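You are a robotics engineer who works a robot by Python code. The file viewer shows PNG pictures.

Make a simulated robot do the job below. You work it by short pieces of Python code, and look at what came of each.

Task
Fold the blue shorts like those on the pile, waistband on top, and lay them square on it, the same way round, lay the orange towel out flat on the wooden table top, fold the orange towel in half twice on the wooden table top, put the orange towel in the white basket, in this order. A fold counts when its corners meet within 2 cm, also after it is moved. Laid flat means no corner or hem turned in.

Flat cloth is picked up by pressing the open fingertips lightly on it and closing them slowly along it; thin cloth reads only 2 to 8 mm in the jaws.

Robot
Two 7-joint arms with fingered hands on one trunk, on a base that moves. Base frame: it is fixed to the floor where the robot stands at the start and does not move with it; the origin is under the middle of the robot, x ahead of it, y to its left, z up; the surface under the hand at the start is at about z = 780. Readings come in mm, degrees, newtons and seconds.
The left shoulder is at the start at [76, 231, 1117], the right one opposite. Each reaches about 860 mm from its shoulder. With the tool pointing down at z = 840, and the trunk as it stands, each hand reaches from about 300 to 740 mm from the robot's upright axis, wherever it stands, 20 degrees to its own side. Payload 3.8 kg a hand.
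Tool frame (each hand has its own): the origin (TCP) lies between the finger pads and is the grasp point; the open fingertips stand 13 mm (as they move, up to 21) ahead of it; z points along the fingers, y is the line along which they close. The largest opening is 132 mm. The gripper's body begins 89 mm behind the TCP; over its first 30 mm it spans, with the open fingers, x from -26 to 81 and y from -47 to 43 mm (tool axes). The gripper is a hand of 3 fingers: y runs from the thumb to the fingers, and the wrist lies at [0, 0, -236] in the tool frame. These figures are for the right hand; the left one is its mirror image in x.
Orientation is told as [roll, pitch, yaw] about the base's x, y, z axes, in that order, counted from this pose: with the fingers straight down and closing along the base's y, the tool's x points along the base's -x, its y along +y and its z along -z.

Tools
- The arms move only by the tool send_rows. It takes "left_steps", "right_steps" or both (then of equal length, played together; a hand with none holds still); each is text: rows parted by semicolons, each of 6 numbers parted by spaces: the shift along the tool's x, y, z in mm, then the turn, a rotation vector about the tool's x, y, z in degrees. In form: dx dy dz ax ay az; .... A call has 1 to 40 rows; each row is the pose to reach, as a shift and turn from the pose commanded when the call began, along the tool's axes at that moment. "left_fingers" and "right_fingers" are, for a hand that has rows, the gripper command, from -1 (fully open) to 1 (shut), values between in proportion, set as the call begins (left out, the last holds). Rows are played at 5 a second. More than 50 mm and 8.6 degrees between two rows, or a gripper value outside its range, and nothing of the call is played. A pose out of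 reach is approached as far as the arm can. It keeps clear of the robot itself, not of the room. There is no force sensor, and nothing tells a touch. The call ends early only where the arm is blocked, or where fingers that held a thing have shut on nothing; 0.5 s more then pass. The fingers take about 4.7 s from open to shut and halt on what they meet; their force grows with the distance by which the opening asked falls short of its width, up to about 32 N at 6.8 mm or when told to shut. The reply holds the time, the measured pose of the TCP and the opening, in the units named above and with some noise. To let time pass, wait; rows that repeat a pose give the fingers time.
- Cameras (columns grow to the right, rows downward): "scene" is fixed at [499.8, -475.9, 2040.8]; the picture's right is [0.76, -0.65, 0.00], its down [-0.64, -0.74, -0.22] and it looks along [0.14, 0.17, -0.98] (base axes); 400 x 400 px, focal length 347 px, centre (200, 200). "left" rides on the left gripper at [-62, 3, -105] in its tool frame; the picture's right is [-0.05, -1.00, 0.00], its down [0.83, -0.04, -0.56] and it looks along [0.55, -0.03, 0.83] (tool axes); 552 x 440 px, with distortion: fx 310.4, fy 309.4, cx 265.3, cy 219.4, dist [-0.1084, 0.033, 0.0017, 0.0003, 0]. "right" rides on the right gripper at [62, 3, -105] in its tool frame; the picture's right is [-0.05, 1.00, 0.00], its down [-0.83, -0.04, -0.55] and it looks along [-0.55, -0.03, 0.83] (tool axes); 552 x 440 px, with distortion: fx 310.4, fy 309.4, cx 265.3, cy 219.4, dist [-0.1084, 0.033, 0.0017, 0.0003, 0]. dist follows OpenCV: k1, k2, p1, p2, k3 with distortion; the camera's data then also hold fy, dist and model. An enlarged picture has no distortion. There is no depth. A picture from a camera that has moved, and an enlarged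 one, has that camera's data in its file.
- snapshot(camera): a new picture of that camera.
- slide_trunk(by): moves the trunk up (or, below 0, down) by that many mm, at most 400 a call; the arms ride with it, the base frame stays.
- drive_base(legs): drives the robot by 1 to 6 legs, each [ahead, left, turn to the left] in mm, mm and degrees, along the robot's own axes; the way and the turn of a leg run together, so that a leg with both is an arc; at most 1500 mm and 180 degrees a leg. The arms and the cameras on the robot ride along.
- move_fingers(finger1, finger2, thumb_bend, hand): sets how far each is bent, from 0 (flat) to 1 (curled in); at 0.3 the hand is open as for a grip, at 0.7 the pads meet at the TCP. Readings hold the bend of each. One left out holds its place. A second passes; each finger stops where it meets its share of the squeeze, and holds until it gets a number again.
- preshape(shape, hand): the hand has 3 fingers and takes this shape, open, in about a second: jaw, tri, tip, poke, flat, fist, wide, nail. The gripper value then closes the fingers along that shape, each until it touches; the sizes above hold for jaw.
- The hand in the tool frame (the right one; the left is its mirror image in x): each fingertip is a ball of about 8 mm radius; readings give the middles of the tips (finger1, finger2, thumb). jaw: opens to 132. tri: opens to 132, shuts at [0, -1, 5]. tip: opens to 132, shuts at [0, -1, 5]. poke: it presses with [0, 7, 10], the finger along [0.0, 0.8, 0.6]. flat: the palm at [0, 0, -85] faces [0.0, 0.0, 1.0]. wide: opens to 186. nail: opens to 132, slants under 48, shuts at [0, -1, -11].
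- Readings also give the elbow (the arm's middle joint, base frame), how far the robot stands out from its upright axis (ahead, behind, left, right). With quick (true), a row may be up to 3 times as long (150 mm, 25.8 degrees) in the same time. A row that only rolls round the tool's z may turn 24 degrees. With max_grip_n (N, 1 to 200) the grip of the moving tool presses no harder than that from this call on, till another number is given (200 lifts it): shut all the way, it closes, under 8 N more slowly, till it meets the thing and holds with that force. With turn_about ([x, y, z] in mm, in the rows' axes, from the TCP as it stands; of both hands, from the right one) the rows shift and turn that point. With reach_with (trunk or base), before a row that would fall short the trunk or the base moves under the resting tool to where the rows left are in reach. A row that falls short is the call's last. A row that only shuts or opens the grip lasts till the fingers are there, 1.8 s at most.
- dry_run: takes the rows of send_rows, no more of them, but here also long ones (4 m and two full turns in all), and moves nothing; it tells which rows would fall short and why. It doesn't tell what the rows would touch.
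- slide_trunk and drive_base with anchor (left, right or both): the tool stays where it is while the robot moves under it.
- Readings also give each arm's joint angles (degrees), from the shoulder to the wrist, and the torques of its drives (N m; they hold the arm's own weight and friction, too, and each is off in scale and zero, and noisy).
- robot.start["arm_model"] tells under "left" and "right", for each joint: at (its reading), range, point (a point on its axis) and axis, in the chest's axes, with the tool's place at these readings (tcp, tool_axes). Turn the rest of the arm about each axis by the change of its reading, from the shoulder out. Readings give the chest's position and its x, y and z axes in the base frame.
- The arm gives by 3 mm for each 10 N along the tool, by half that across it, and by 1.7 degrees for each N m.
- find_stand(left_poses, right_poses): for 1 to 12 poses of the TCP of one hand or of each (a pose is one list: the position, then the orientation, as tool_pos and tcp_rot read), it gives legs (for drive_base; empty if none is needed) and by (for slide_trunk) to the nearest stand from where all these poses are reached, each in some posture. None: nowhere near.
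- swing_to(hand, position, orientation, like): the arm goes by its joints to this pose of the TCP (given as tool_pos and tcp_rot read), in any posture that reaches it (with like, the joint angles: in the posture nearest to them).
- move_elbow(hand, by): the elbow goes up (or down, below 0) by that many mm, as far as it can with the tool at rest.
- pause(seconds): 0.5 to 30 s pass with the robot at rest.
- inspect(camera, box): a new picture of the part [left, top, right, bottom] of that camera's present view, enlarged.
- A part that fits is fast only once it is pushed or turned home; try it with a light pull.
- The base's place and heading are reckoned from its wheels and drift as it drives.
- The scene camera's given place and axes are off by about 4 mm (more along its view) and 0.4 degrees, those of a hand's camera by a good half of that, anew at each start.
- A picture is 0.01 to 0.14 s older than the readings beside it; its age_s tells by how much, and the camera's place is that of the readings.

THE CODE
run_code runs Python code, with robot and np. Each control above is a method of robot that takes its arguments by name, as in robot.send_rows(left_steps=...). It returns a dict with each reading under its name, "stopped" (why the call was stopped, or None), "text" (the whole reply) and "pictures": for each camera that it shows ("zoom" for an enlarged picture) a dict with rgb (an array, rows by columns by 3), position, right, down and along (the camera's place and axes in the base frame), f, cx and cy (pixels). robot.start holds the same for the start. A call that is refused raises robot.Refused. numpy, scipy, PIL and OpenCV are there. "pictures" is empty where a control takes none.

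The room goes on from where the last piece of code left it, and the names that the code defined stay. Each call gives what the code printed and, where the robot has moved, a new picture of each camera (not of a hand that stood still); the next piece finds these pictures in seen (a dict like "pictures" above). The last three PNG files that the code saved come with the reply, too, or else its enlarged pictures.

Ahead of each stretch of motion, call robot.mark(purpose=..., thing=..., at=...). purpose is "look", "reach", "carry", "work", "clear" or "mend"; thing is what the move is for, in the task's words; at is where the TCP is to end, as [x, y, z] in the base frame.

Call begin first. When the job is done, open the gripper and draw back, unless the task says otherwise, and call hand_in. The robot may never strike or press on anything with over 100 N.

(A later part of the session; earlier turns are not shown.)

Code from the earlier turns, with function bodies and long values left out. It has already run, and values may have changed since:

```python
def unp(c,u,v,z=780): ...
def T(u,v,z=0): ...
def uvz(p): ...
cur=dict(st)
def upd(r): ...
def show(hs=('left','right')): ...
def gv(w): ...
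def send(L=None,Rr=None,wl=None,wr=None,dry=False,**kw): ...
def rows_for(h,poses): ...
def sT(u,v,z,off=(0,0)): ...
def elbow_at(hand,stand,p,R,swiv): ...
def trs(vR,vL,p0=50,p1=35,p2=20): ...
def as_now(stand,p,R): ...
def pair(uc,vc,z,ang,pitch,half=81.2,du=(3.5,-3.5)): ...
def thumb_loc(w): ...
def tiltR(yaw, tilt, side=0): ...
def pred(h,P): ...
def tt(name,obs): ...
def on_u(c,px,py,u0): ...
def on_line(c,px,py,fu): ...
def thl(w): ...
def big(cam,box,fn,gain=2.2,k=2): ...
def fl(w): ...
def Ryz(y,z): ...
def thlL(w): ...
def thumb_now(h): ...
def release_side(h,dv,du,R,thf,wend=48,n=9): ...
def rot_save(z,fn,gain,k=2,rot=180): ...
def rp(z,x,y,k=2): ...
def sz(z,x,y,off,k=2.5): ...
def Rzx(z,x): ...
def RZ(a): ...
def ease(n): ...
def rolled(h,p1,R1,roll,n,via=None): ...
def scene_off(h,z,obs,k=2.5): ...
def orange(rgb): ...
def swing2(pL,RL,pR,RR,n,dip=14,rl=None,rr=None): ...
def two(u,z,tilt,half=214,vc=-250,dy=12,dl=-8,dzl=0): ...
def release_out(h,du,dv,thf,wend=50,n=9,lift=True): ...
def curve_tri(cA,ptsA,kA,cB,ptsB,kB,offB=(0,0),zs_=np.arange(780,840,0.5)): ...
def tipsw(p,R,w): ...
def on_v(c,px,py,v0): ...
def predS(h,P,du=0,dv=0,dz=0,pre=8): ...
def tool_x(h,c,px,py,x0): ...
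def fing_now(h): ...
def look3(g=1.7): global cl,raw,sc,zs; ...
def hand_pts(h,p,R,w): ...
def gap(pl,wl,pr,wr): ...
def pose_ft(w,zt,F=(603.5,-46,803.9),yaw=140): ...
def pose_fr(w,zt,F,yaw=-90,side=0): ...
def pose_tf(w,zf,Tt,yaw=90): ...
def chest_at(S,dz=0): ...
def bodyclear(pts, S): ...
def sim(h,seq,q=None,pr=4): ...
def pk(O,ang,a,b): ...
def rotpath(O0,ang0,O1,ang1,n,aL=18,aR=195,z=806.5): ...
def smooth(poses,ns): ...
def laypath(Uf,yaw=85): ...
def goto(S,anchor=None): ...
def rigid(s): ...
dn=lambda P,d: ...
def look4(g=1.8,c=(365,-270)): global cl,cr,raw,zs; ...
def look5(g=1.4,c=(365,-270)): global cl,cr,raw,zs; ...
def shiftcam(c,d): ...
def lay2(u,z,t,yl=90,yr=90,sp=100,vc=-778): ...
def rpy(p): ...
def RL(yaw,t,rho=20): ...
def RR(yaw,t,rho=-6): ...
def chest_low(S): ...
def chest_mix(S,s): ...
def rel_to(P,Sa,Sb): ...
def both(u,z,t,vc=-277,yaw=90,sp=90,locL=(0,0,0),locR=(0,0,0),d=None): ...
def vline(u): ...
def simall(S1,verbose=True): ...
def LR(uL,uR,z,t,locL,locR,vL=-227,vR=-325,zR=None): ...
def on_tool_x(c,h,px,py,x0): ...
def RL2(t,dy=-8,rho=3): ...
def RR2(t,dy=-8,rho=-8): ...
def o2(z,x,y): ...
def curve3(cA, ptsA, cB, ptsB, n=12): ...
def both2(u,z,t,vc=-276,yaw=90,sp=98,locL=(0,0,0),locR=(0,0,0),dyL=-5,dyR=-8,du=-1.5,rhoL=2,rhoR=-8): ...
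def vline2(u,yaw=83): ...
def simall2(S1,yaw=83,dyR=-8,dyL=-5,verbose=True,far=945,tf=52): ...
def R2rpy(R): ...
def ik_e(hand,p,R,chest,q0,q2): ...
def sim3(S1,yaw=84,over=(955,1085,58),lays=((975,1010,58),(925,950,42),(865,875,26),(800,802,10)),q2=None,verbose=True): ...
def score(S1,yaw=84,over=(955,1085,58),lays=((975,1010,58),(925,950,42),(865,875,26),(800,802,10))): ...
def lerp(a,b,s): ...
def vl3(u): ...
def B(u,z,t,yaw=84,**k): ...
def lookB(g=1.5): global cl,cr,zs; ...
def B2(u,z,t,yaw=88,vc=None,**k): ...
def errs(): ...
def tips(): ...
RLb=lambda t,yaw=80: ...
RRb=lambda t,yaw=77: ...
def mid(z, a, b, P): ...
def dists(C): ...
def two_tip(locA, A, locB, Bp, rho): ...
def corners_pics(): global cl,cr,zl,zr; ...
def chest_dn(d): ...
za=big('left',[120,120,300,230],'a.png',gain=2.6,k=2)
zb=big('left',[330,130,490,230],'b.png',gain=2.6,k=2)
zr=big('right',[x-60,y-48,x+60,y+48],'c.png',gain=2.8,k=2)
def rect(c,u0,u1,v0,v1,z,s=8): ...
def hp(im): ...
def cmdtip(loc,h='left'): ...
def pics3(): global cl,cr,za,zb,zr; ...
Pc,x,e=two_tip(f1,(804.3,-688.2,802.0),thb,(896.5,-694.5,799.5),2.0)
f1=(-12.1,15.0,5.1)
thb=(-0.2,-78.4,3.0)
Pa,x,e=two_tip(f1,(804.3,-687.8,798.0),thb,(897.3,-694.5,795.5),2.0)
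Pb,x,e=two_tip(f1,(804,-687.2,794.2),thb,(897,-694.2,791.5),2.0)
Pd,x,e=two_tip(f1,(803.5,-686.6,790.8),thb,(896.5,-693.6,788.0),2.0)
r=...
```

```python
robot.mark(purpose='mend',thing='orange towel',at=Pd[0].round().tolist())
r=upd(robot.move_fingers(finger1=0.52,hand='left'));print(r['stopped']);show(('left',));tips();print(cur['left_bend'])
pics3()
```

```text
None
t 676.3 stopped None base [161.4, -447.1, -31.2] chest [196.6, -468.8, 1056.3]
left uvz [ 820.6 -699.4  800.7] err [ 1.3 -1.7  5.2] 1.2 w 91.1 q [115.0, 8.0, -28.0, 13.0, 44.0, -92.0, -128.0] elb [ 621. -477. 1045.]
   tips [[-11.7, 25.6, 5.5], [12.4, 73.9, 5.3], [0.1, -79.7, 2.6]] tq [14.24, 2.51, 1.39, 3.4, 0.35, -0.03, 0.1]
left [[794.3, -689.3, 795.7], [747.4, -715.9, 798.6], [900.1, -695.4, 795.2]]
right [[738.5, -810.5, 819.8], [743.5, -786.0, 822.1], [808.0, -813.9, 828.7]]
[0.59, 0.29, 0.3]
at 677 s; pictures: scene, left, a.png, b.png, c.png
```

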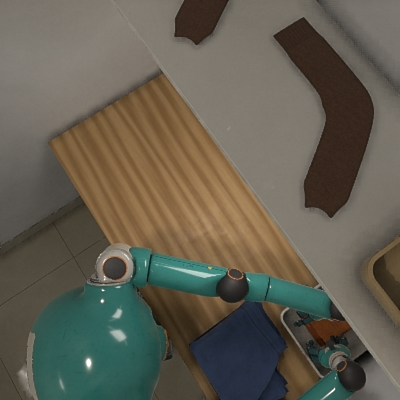

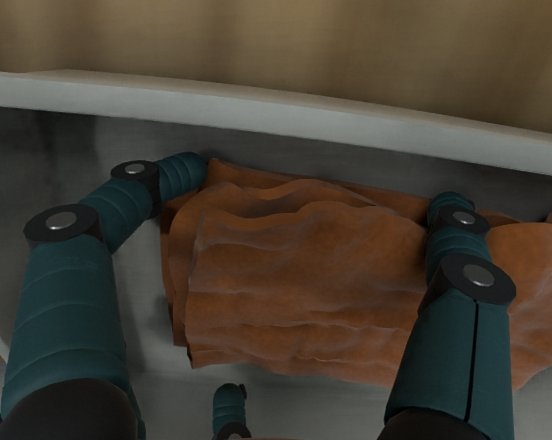

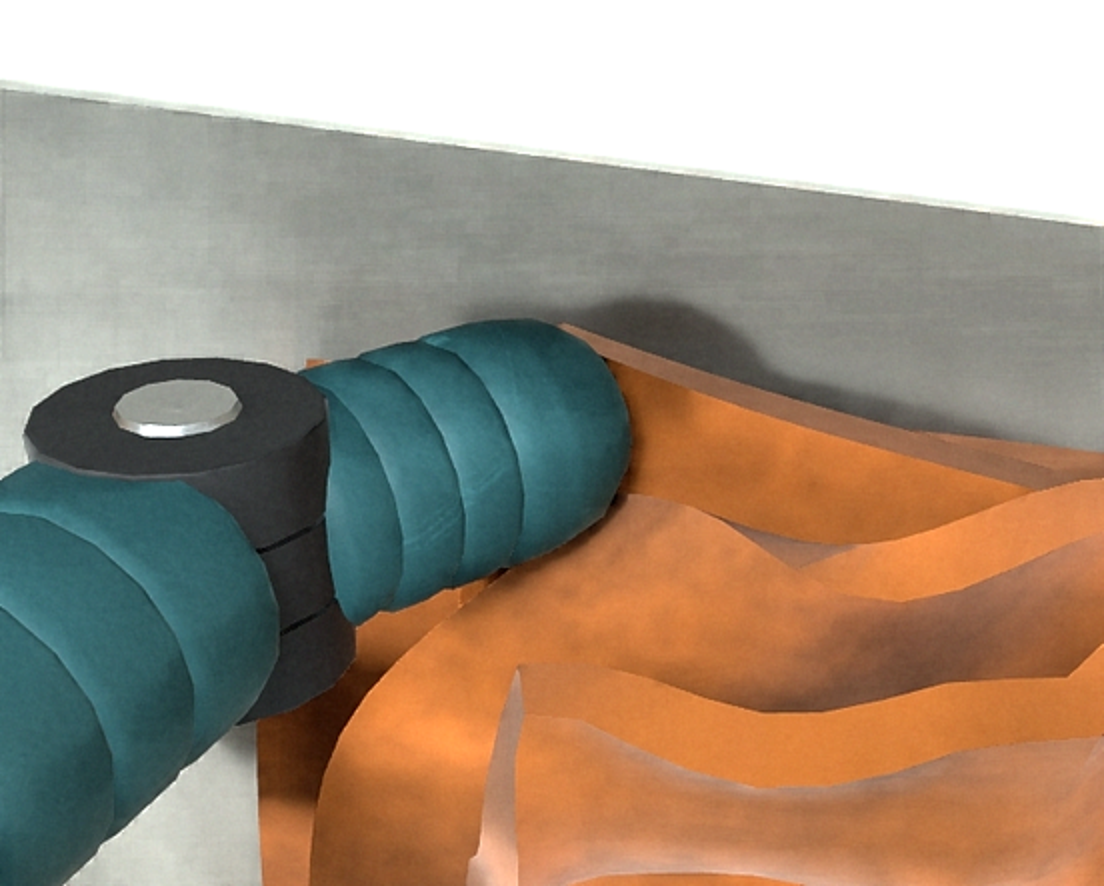

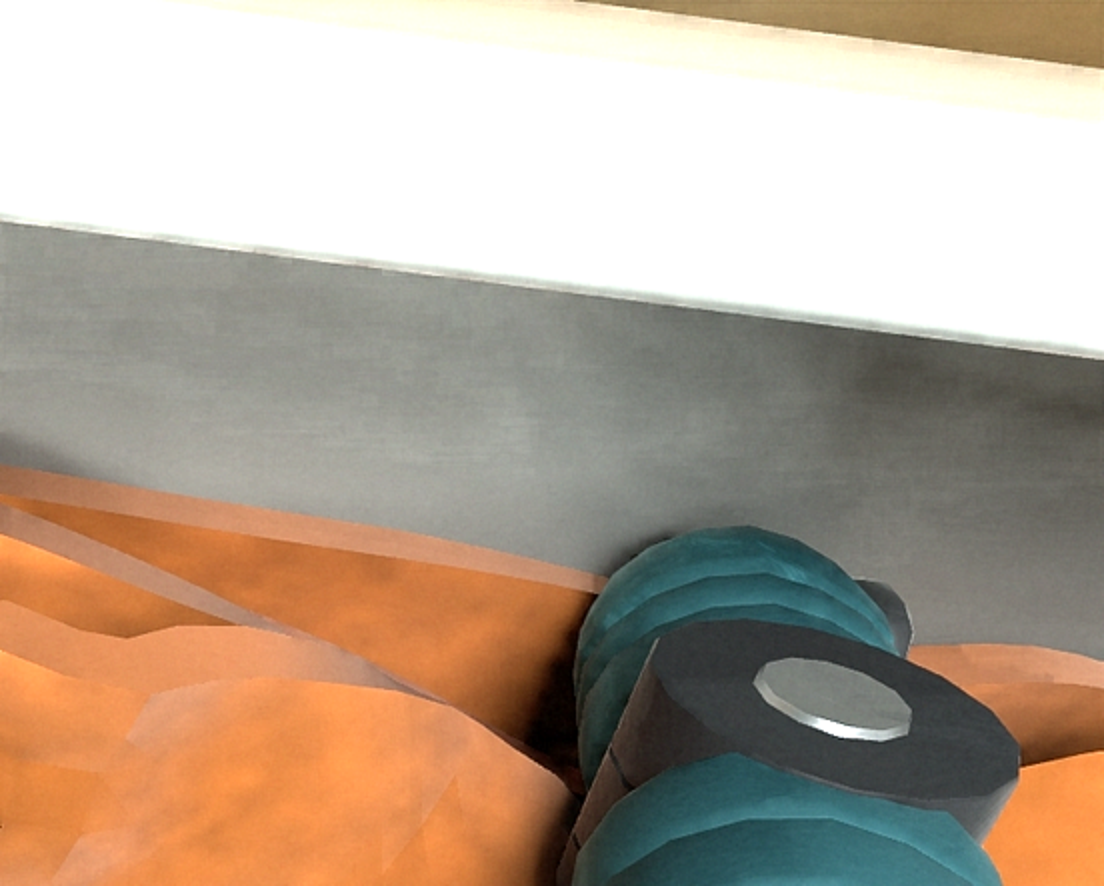

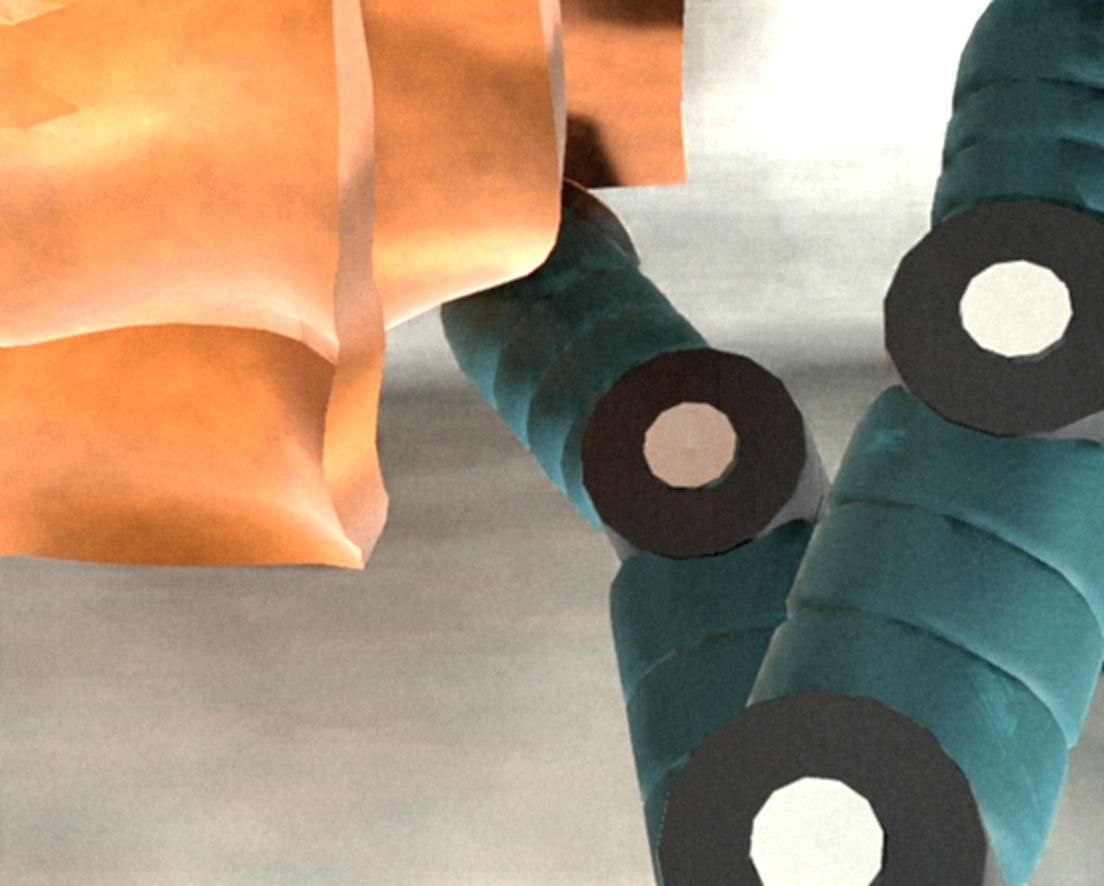

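```python
r=upd(robot.pause(seconds=0.6));show(('left',));tips();print(cur['left_bend'])
pics3()
```

```text
t 677.2 stopped None base [161.4, -447.1, -31.2] chest [196.6, -468.8, 1056.3]
left uvz [ 820.9 -699.6  800.4] err [ 1.5 -1.8  4.9] 1.3 w 101.6 q [115.0, 8.0, -28.0, 13.0, 44.0, -92.0, -127.0] elb [ 621. -477. 1045.]
   tips [[-11.9, 36.4, 6.7], [12.4, 73.9, 5.3], [0.1, -79.7, 2.6]] tq [15.15, 2.74, 1.2, 3.27, 0.26, 0.0, 0.01]
left [[783.7, -689.9, 794.5], [747.6, -716.1, 798.2], [900.3, -695.6, 795.0]]
right [[738.5, -810.5, 819.9], [743.5, -786.0, 822.2], [808.0, -813.9, 828.8]]
[0.53, 0.29, 0.29]
at 677 s; pictures: scene, left, a.png, b.png, c.png
```

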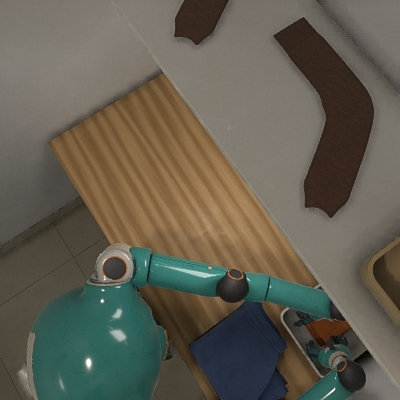

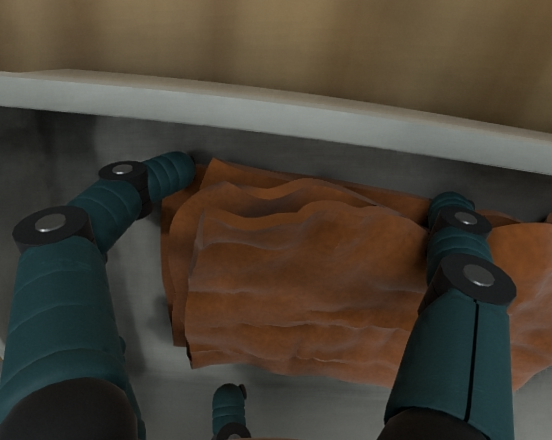

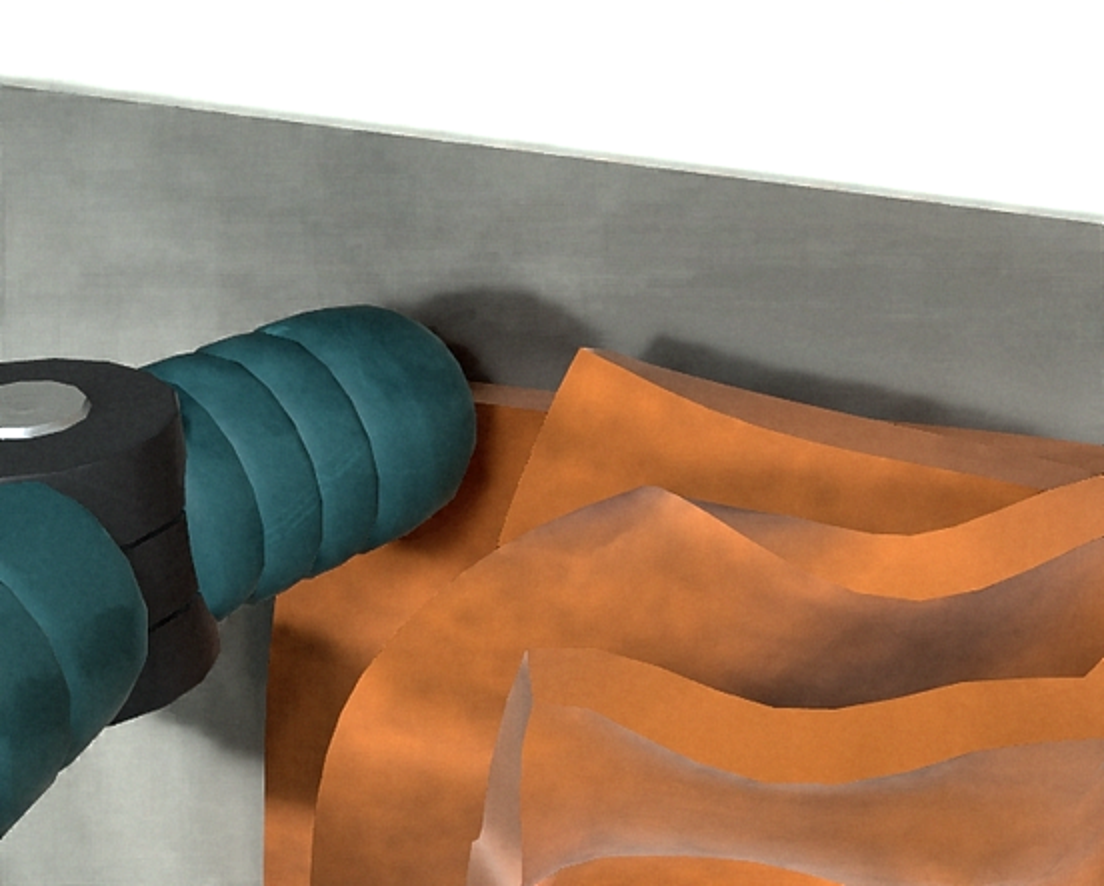

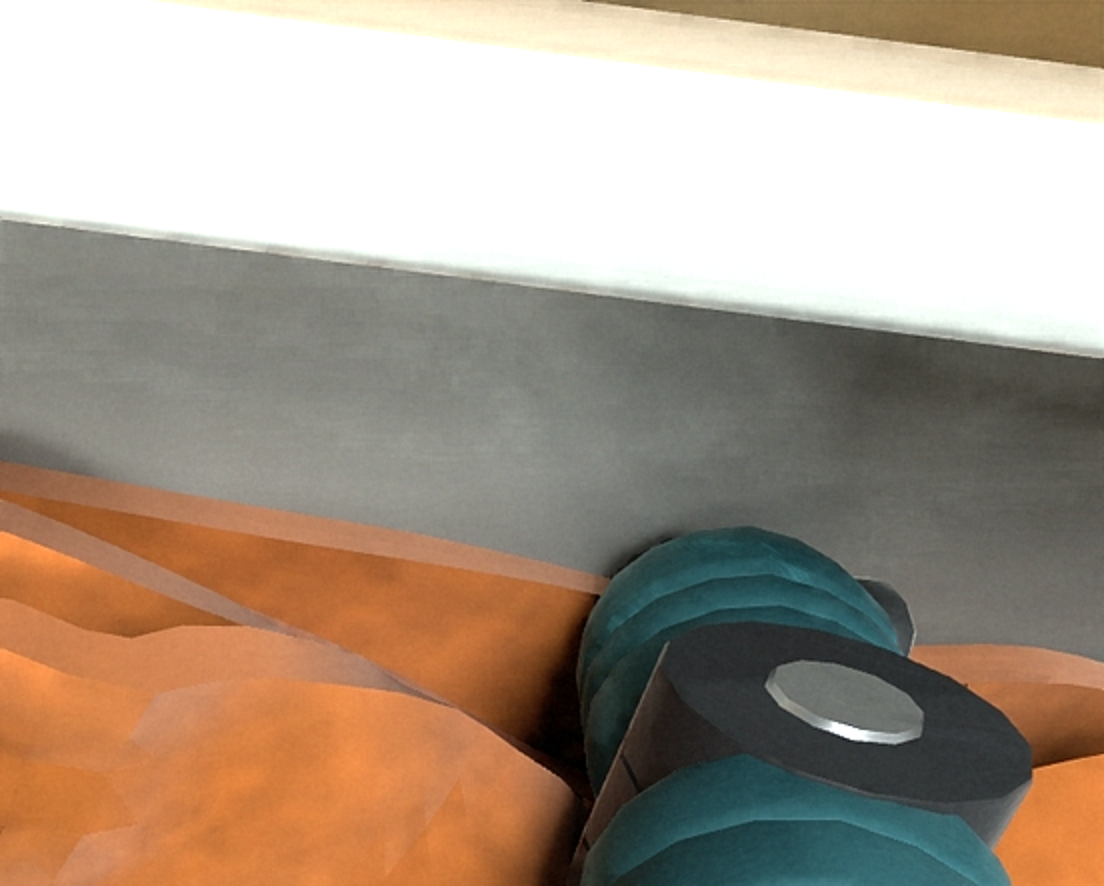

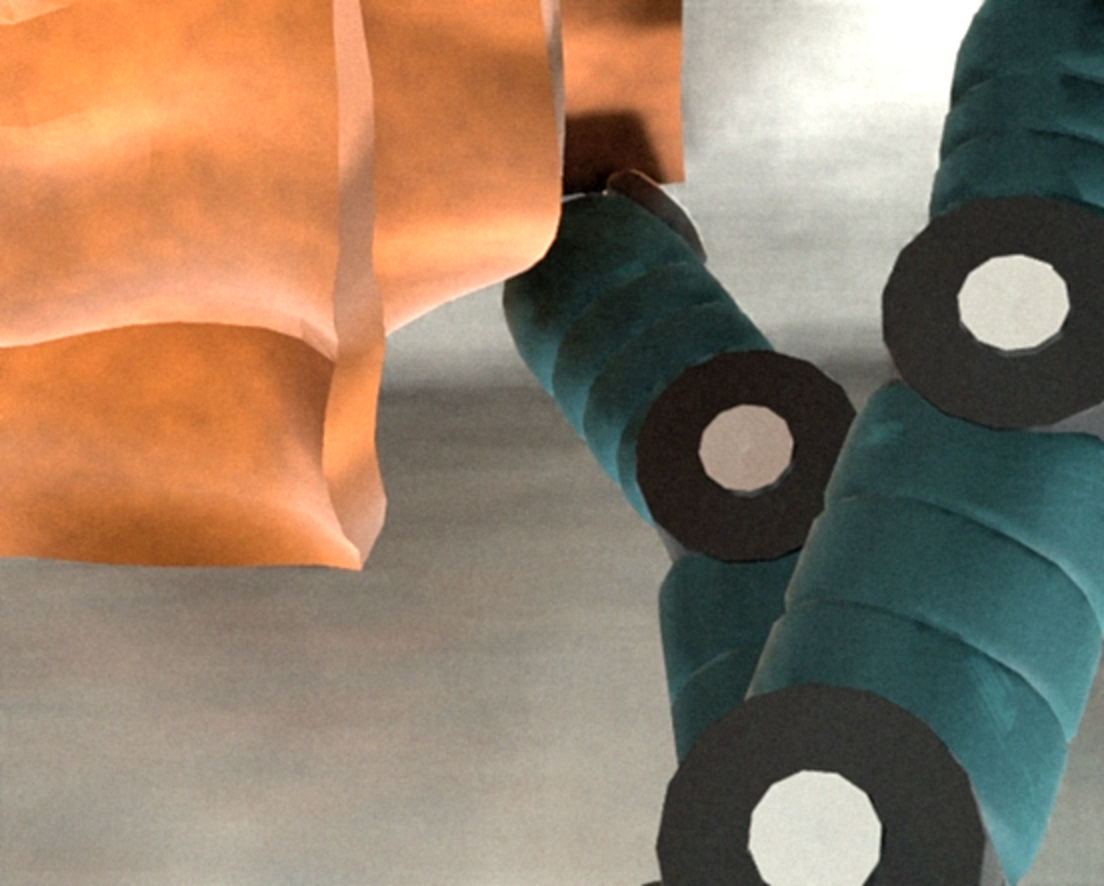

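```python
import time
f1=(-11.9,37.0,5.8);thb=(0.1,-79.5,2.8)
Pa,x,e=two_tip(f1,(782.5,-687.0,798.0),thb,(897.5,-694.0,796.0),2.0);print(x,e)
Pb,x,e=two_tip(f1,(781,-681.0,807.0),thb,(896,-692.5,804.5),1.0);print(x,e)
r=robot.dry_run(left_steps=rows_for('left',[Pa,Pb]));print(r['text'].split('\n')[0][:200])
if 'every row is in reach' in r['text']:
    robot.mark(purpose='mend',thing='orange towel',at=Pb[0].round().tolist())
    r=send(L=[Pa,Pb]);show(('left',));tips();print(cur['left_bend'])
    pics3()
```

```text
[92.34157878 -2.67968284] [ 1.92076277 -0.11691596 -0.03340593]
[90.14317719 -2.8234819 ] [ 1.54613169 -0.15461313 -0.03361026]
every row is in reach
t 678.2 stopped None base [161.4, -447.2, -31.2] chest [197.2, -469.2, 1055.4]
left uvz [ 817.4 -692.2  811.4] err [-0.9  0.5  0.2] 0.3 w 99.0 q [113.0, 11.0, -32.0, 21.0, 49.0, -97.0, -126.0] elb [ 632. -463. 1035.]
   tips [[-11.9, 36.4, 6.7], [12.4, 73.9, 5.3], [-0.8, -77.7, 4.3]] tq [19.16, 3.01, 1.9, 4.55, 0.09, -0.01, 0.06]
left [[780.6, -680.7, 806.2], [743.5, -705.3, 809.8], [894.8, -690.9, 803.4]]
right [[739.4, -811.0, 820.1], [744.4, -786.5, 822.4], [808.9, -814.4, 829.0]]
[0.52, 0.29, 0.31]
at 678 s; pictures: scene, left, a.png, b.png, c.png
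```

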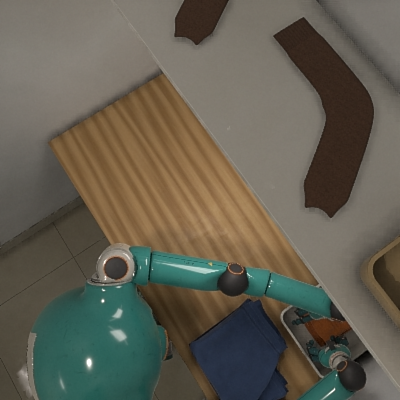

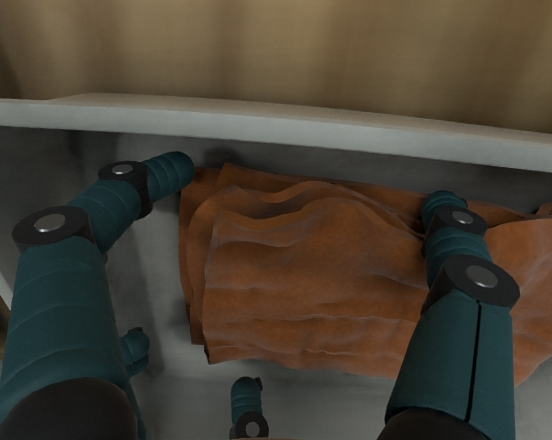

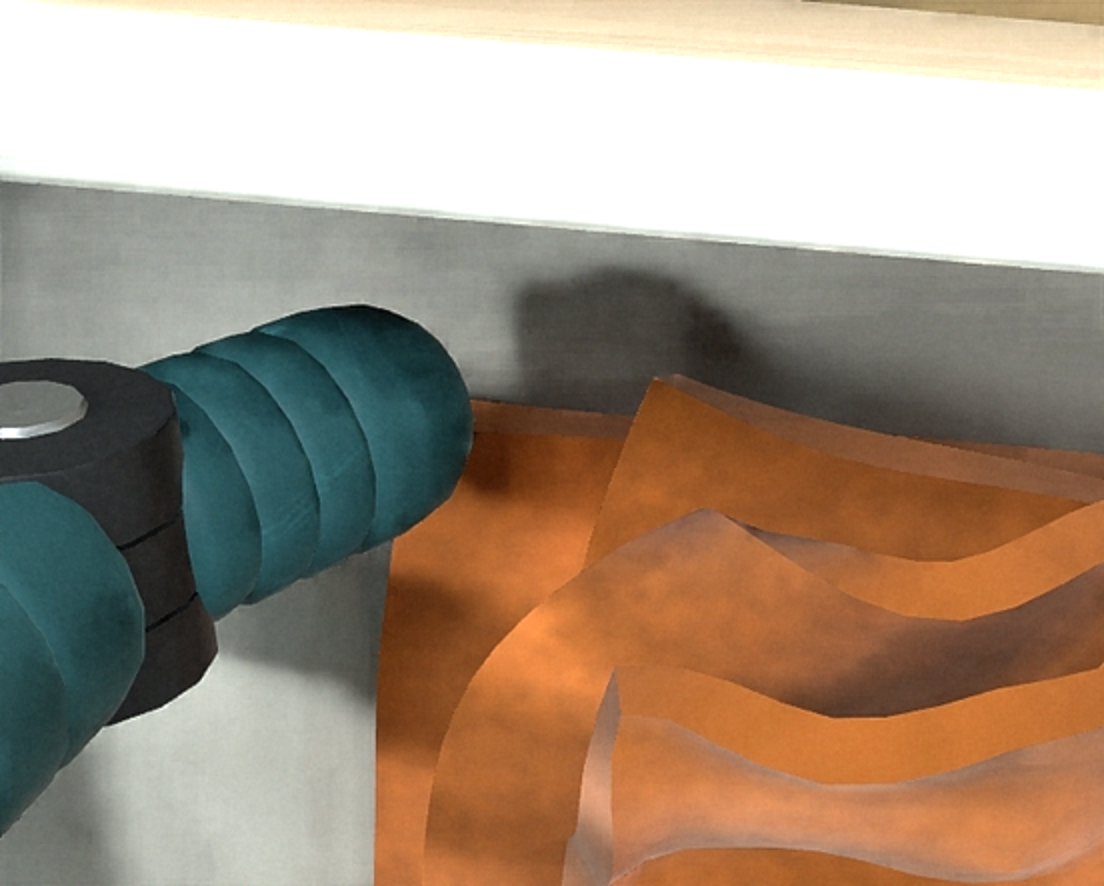

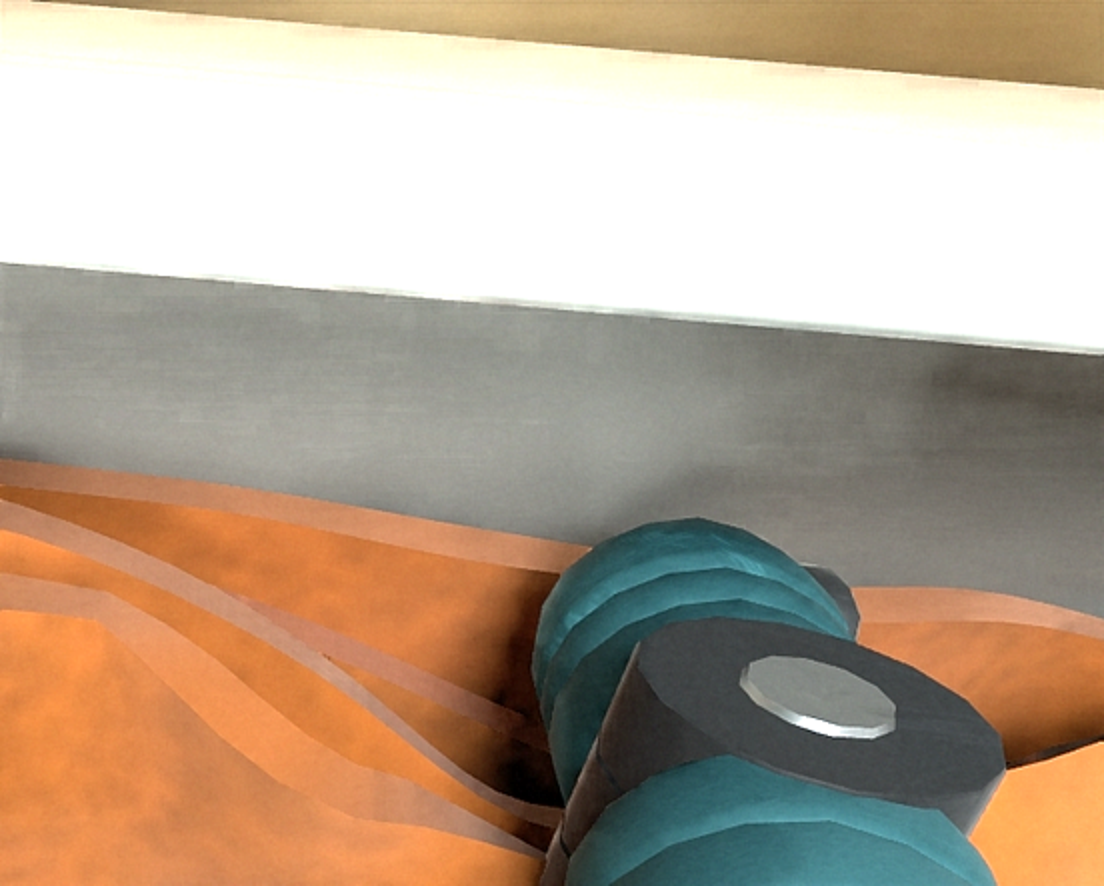

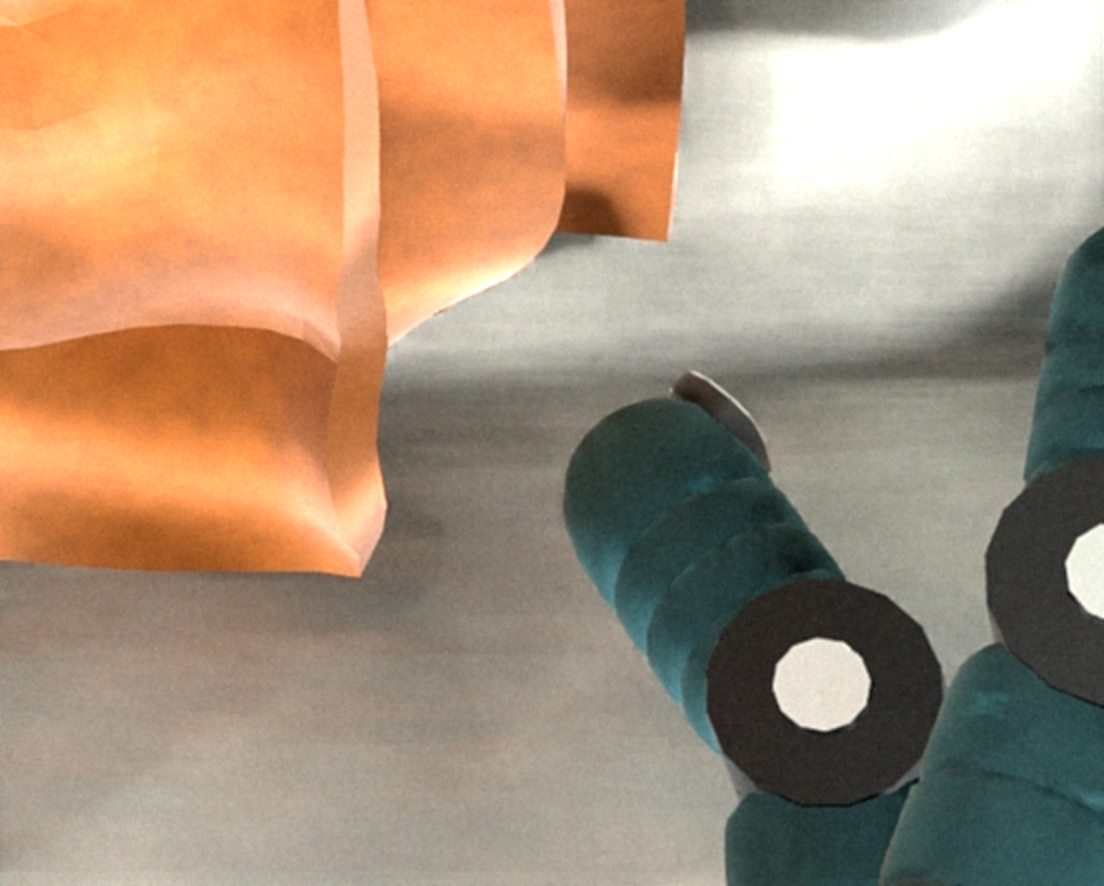

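```python
def now(): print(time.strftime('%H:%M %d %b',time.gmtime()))
now()
for z in (789,791,794):print('L2',z,[uvz(unp(za,x/2,y/2,z)).round(1).tolist() for x,y in [(655,377),(618,465),(585,567),(770,428),(900,463)]])
for z in (782,784,786):print('L1',z,uvz(unp(zr,668/2,241/2,z)).round(1))
print('L1 edge',[uvz(unp(za,x/2,y/2,782)).round(1).tolist() for x,y in [(472,400),(635,415),(900,435)]],'hem',[uvz(unp(za,x/2,y/2,786.5)).round(1).tolist() for x,y in [(393,542),(375,800)]])
tt('L4',[o2(za,617,690),o2(zr,368,562)])
print('L3 edge',[[uvz(unp(za,x/2,y/2,z)).round(1).tolist() for x,y in [(600,555),(708,510),(810,560),(900,610)]] for z in (797,)])
print('L1 edge top',[uvz(unp(zb,x/2,y/2,786.5)).round(1).tolist() for x,y in [(200,505),(400,546),(555,572)]])
```

```text
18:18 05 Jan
L2 789 [[797.5, -686.5, 789.0], [794.6, -694.0, 789.0], [791.7, -703.2, 789.0], [806.1, -689.9, 789.0], [816.0, -692.0, 789.0]]
L2 791 [[797.8, -685.6, 791.0], [794.9, -693.0, 791.0], [792.1, -702.0, 791.0], [806.3, -689.0, 791.0], [816.1, -691.0, 791.0]]
L2 794 [[798.3, -684.2, 794.0], [795.5, -691.4, 794.0], [792.8, -700.3, 794.0], [806.6, -687.5, 794.0], [816.1, -689.5, 794.0]]
L1 782 [ 776.  -683.7  782. ]
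L1 784 [ 775.6 -686.5  784. ]
L1 786 [ 775.1 -689.2  786. ]
L1 edge [[781.8, -692.9, 782.0], [794.7, -693.1, 782.0], [815.8, -693.1, 782.0]] hem [[775.7, -703.7, 786.5], [771.6, -730.2, 786.5]]
L4 [ 798.3 -695.4  816.9] [1. 1.]
L3 edge [[[794.5, -697.4, 797.0], [802.5, -692.9, 797.0], [810.0, -696.4, 797.0], [816.9, -700.1, 797.0]]]
L1 edge top [[864.9, -694.4, 786.5], [880.2, -696.5, 786.5], [892.0, -697.6, 786.5]]
at 678 s; pictures: none, as the robot has not moved
```

```python
robot.mark(purpose='mend',thing='orange towel',at=T(817,-698,798).round().tolist())
r=upd(robot.move_fingers(finger1=0.665,hand='left'));print(cur['left_fingertips'],cur['left_bend']);tips()
f1=(-12.1,15.0,5.1);thb=(-0.2,-78.0,3.3)
Pa,x,e=two_tip(f1,(802.5,-681.5,803.5),thb,(895,-693.0,802.0),1.5);print(x,e)
Pb,x,e=two_tip(f1,(802.5,-684.8,802.3),thb,(895,-694.5,800.5),1.8);print(x,e)
Pc,x,e=two_tip(f1,(802.5,-688.0,802.0),thb,(895,-695.5,799.5),2.0);print(x,e)
Pd,x,e=two_tip(f1,(802.3,-687.8,797.5),thb,(895,-695.3,795.0),2.0);print(x,e)
r=robot.dry_run(left_steps=rows_for('left',[Pa,Pb,Pc,Pd]));print(r['text'].split('\n')[0][:200])
if 'every row is in reach' in r['text']:
    r=send(L=[Pa,Pb,Pc,Pd]);show(('left',));tips();print(cur['left_bend'])
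    pics3()
now()
```

```text
[[-11.9, 21.1, 6.2], [12.4, 73.9, 5.3], [-0.8, -77.7, 4.3]] [0.62, 0.29, 0.31]
left [[795.9, -680.6, 806.2], [743.5, -705.3, 810.0], [894.8, -690.9, 803.6]]
right [[739.3, -810.8, 819.7], [744.3, -786.4, 822.0], [808.8, -814.2, 828.6]]
[90.17293625 -2.229653  ] [ 0.54705477 -0.0680122  -0.008871  ]
[91.26690995 -2.45611373] [ 0.74667461 -0.07829991 -0.01453169]
[92.61444306 -2.9194062 ] [ 0.93489838 -0.0758026  -0.0252683 ]
[92.62438931 -2.91607302] [ 0.73635869 -0.05957596 -0.01985847]
every row is in reach
t 680.6 stopped None base [161.4, -447.1, -31.2] chest [197.1, -468.9, 1055.4]
left uvz [ 817.8 -698.5  803.4] err [-0.3  0.5  1.2] 0.3 w 78.3 q [114.0, 9.0, -32.0, 16.0, 49.0, -94.0, -126.0] elb [ 625. -471. 1039.]
   tips [[-12.0, 15.2, 4.3], [12.4, 73.9, 5.3], [-0.1, -78.1, 4.6]] tq [18.68, 3.05, 1.28, 5.11, -0.09, 0.07, 0.05]
left [[801.8, -687.5, 799.4], [744.5, -714.8, 802.2], [895.5, -694.6, 795.0]]
right [[739.3, -810.7, 819.8], [744.3, -786.3, 822.1], [808.8, -814.1, 828.7]]
[0.66, 0.29, 0.3]
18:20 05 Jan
at 681 s; pictures: scene, left, a.png, b.png, c.png
```

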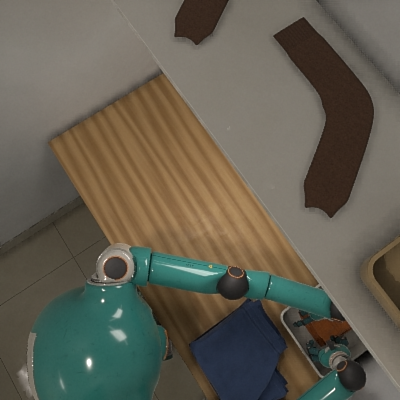

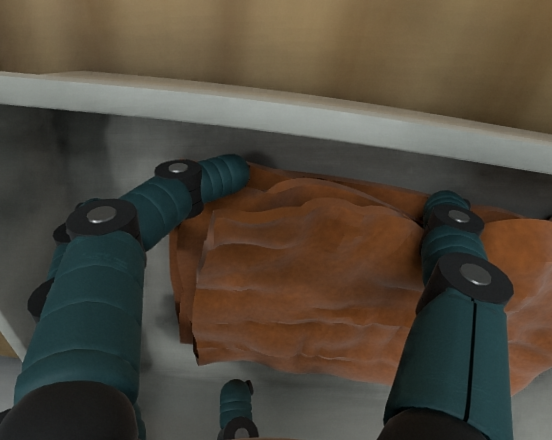

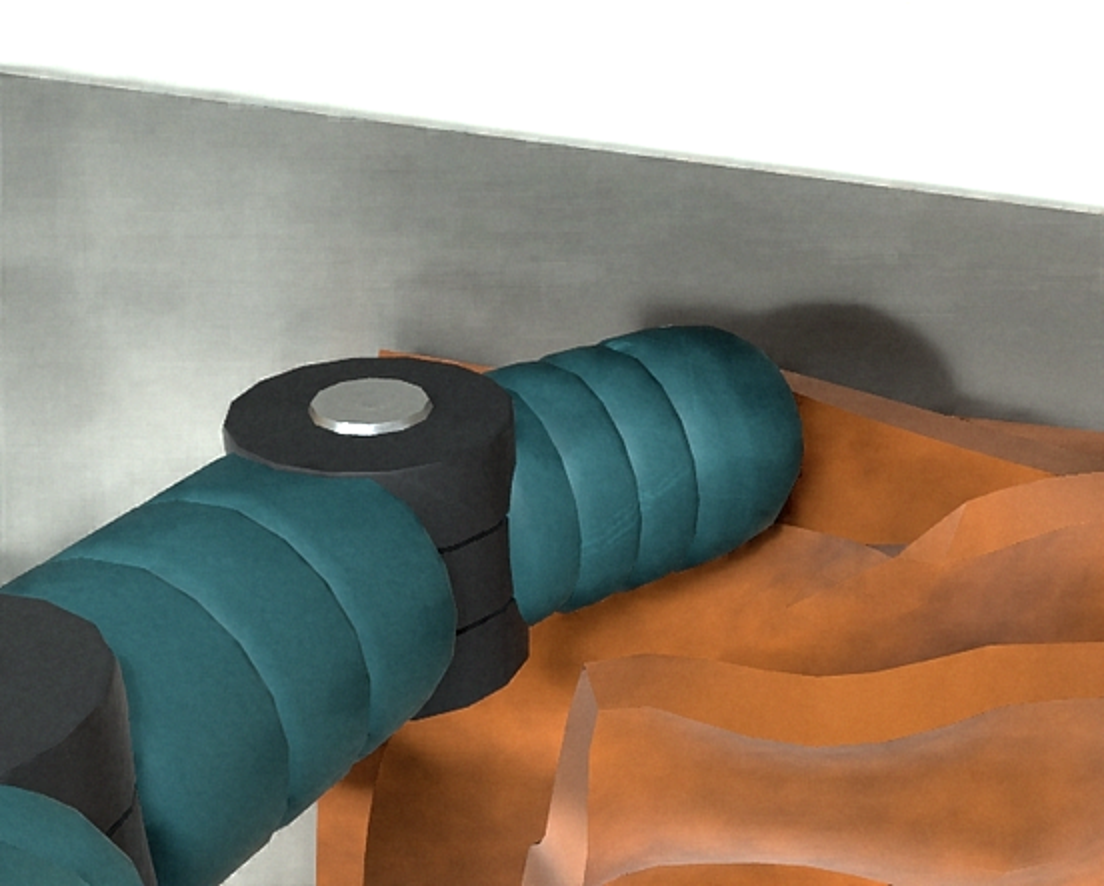

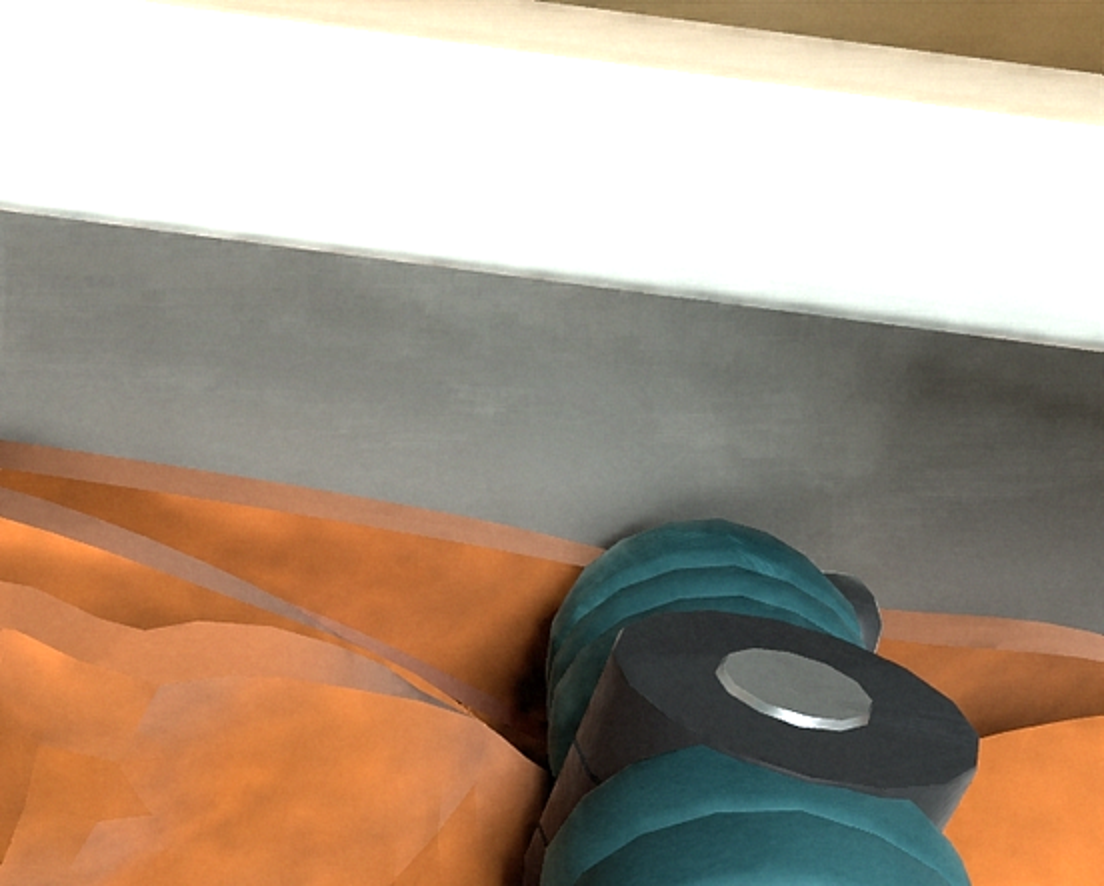

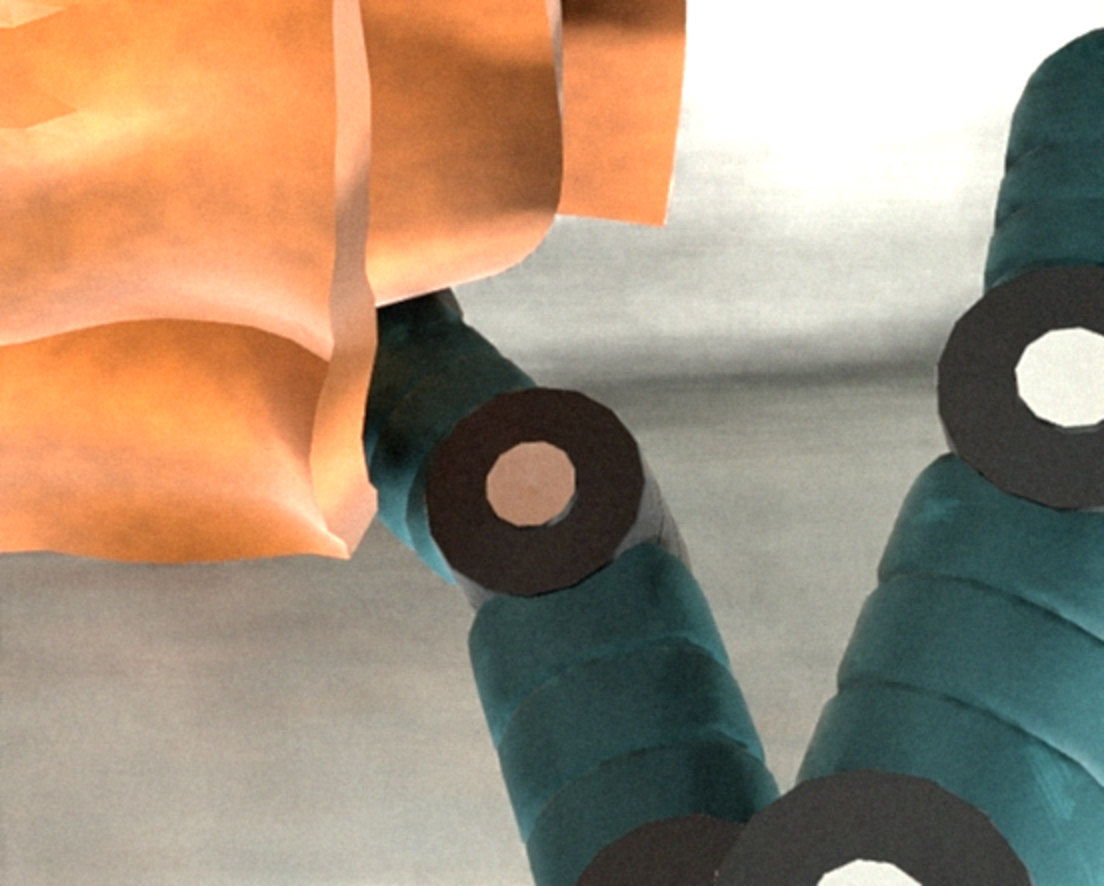

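```python
f1=(-12.1,15.1,4.8);thb=(-0.1,-78.5,3.2)
Pa,x,e=two_tip(f1,(802.3,-688.0,793.5),thb,(895,-694.8,791.0),2.0);print(x,e)
Pb,x,e=two_tip(f1,(801.2,-686.8,789.0),thb,(894,-693.5,786.5),2.0);print(x,e)
Pd,x,e=two_tip(f1,(800.0,-685.4,784.3),thb,(893,-692.0,781.8),2.0);print(x,e)
r=robot.dry_run(left_steps=rows_for('left',[Pa,Pb,Pd]));print(r['text'].split('\n')[0][:200])
if 'every row is in reach' in r['text']:
    robot.mark(purpose='mend',thing='orange towel',at=Pd[0].round().tolist())
    r=send(L=[Pa,Pb,Pd],max_grip_n=30);show(('left',));tips();print(cmdtip(f1),cmdtip(thb),cur['left_shape'],cur['left_bend'])
    pics3()
now()
```

```text
[93.07328495 -2.78814278] [ 1.39272516 -0.10216325 -0.03756056]
[93.13920068 -2.78659964] [ 1.30067167 -0.09390631 -0.03503997]
[93.20933479 -2.78340085] [ 1.10905856 -0.07870741 -0.02981505]
every row is in reach
t 681.5 stopped None base [161.3, -447.2, -31.2] chest [195.6, -468.3, 1055.6]
left uvz [ 816.1 -699.9  799.1] err [ 0.1 -3.5 10.3] 1.4 w 78.1 q [110.0, 11.0, -32.0, 24.0, 48.0, -95.0, -122.0] elb [ 632. -460. 1021.]
   tips [[-11.9, 13.2, 4.1], [12.4, 73.9, 5.3], [0.4, -79.2, 3.7]] tq [9.7, 2.61, 0.27, 0.97, -0.17, 0.02, 0.03]
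left [[802.1, -689.0, 794.9], [742.9, -716.7, 796.1], [895.1, -696.0, 793.5]]
right [[737.9, -810.2, 820.4], [742.8, -785.8, 822.8], [807.4, -813.7, 829.5]]
[ 800.  -685.4  784.3] [ 894.10905856 -692.07870741  781.77018495] fingers [0.67, 0.29, 0.3]
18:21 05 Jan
at 682 s; pictures: scene, left, a.png, b.png, c.png
```

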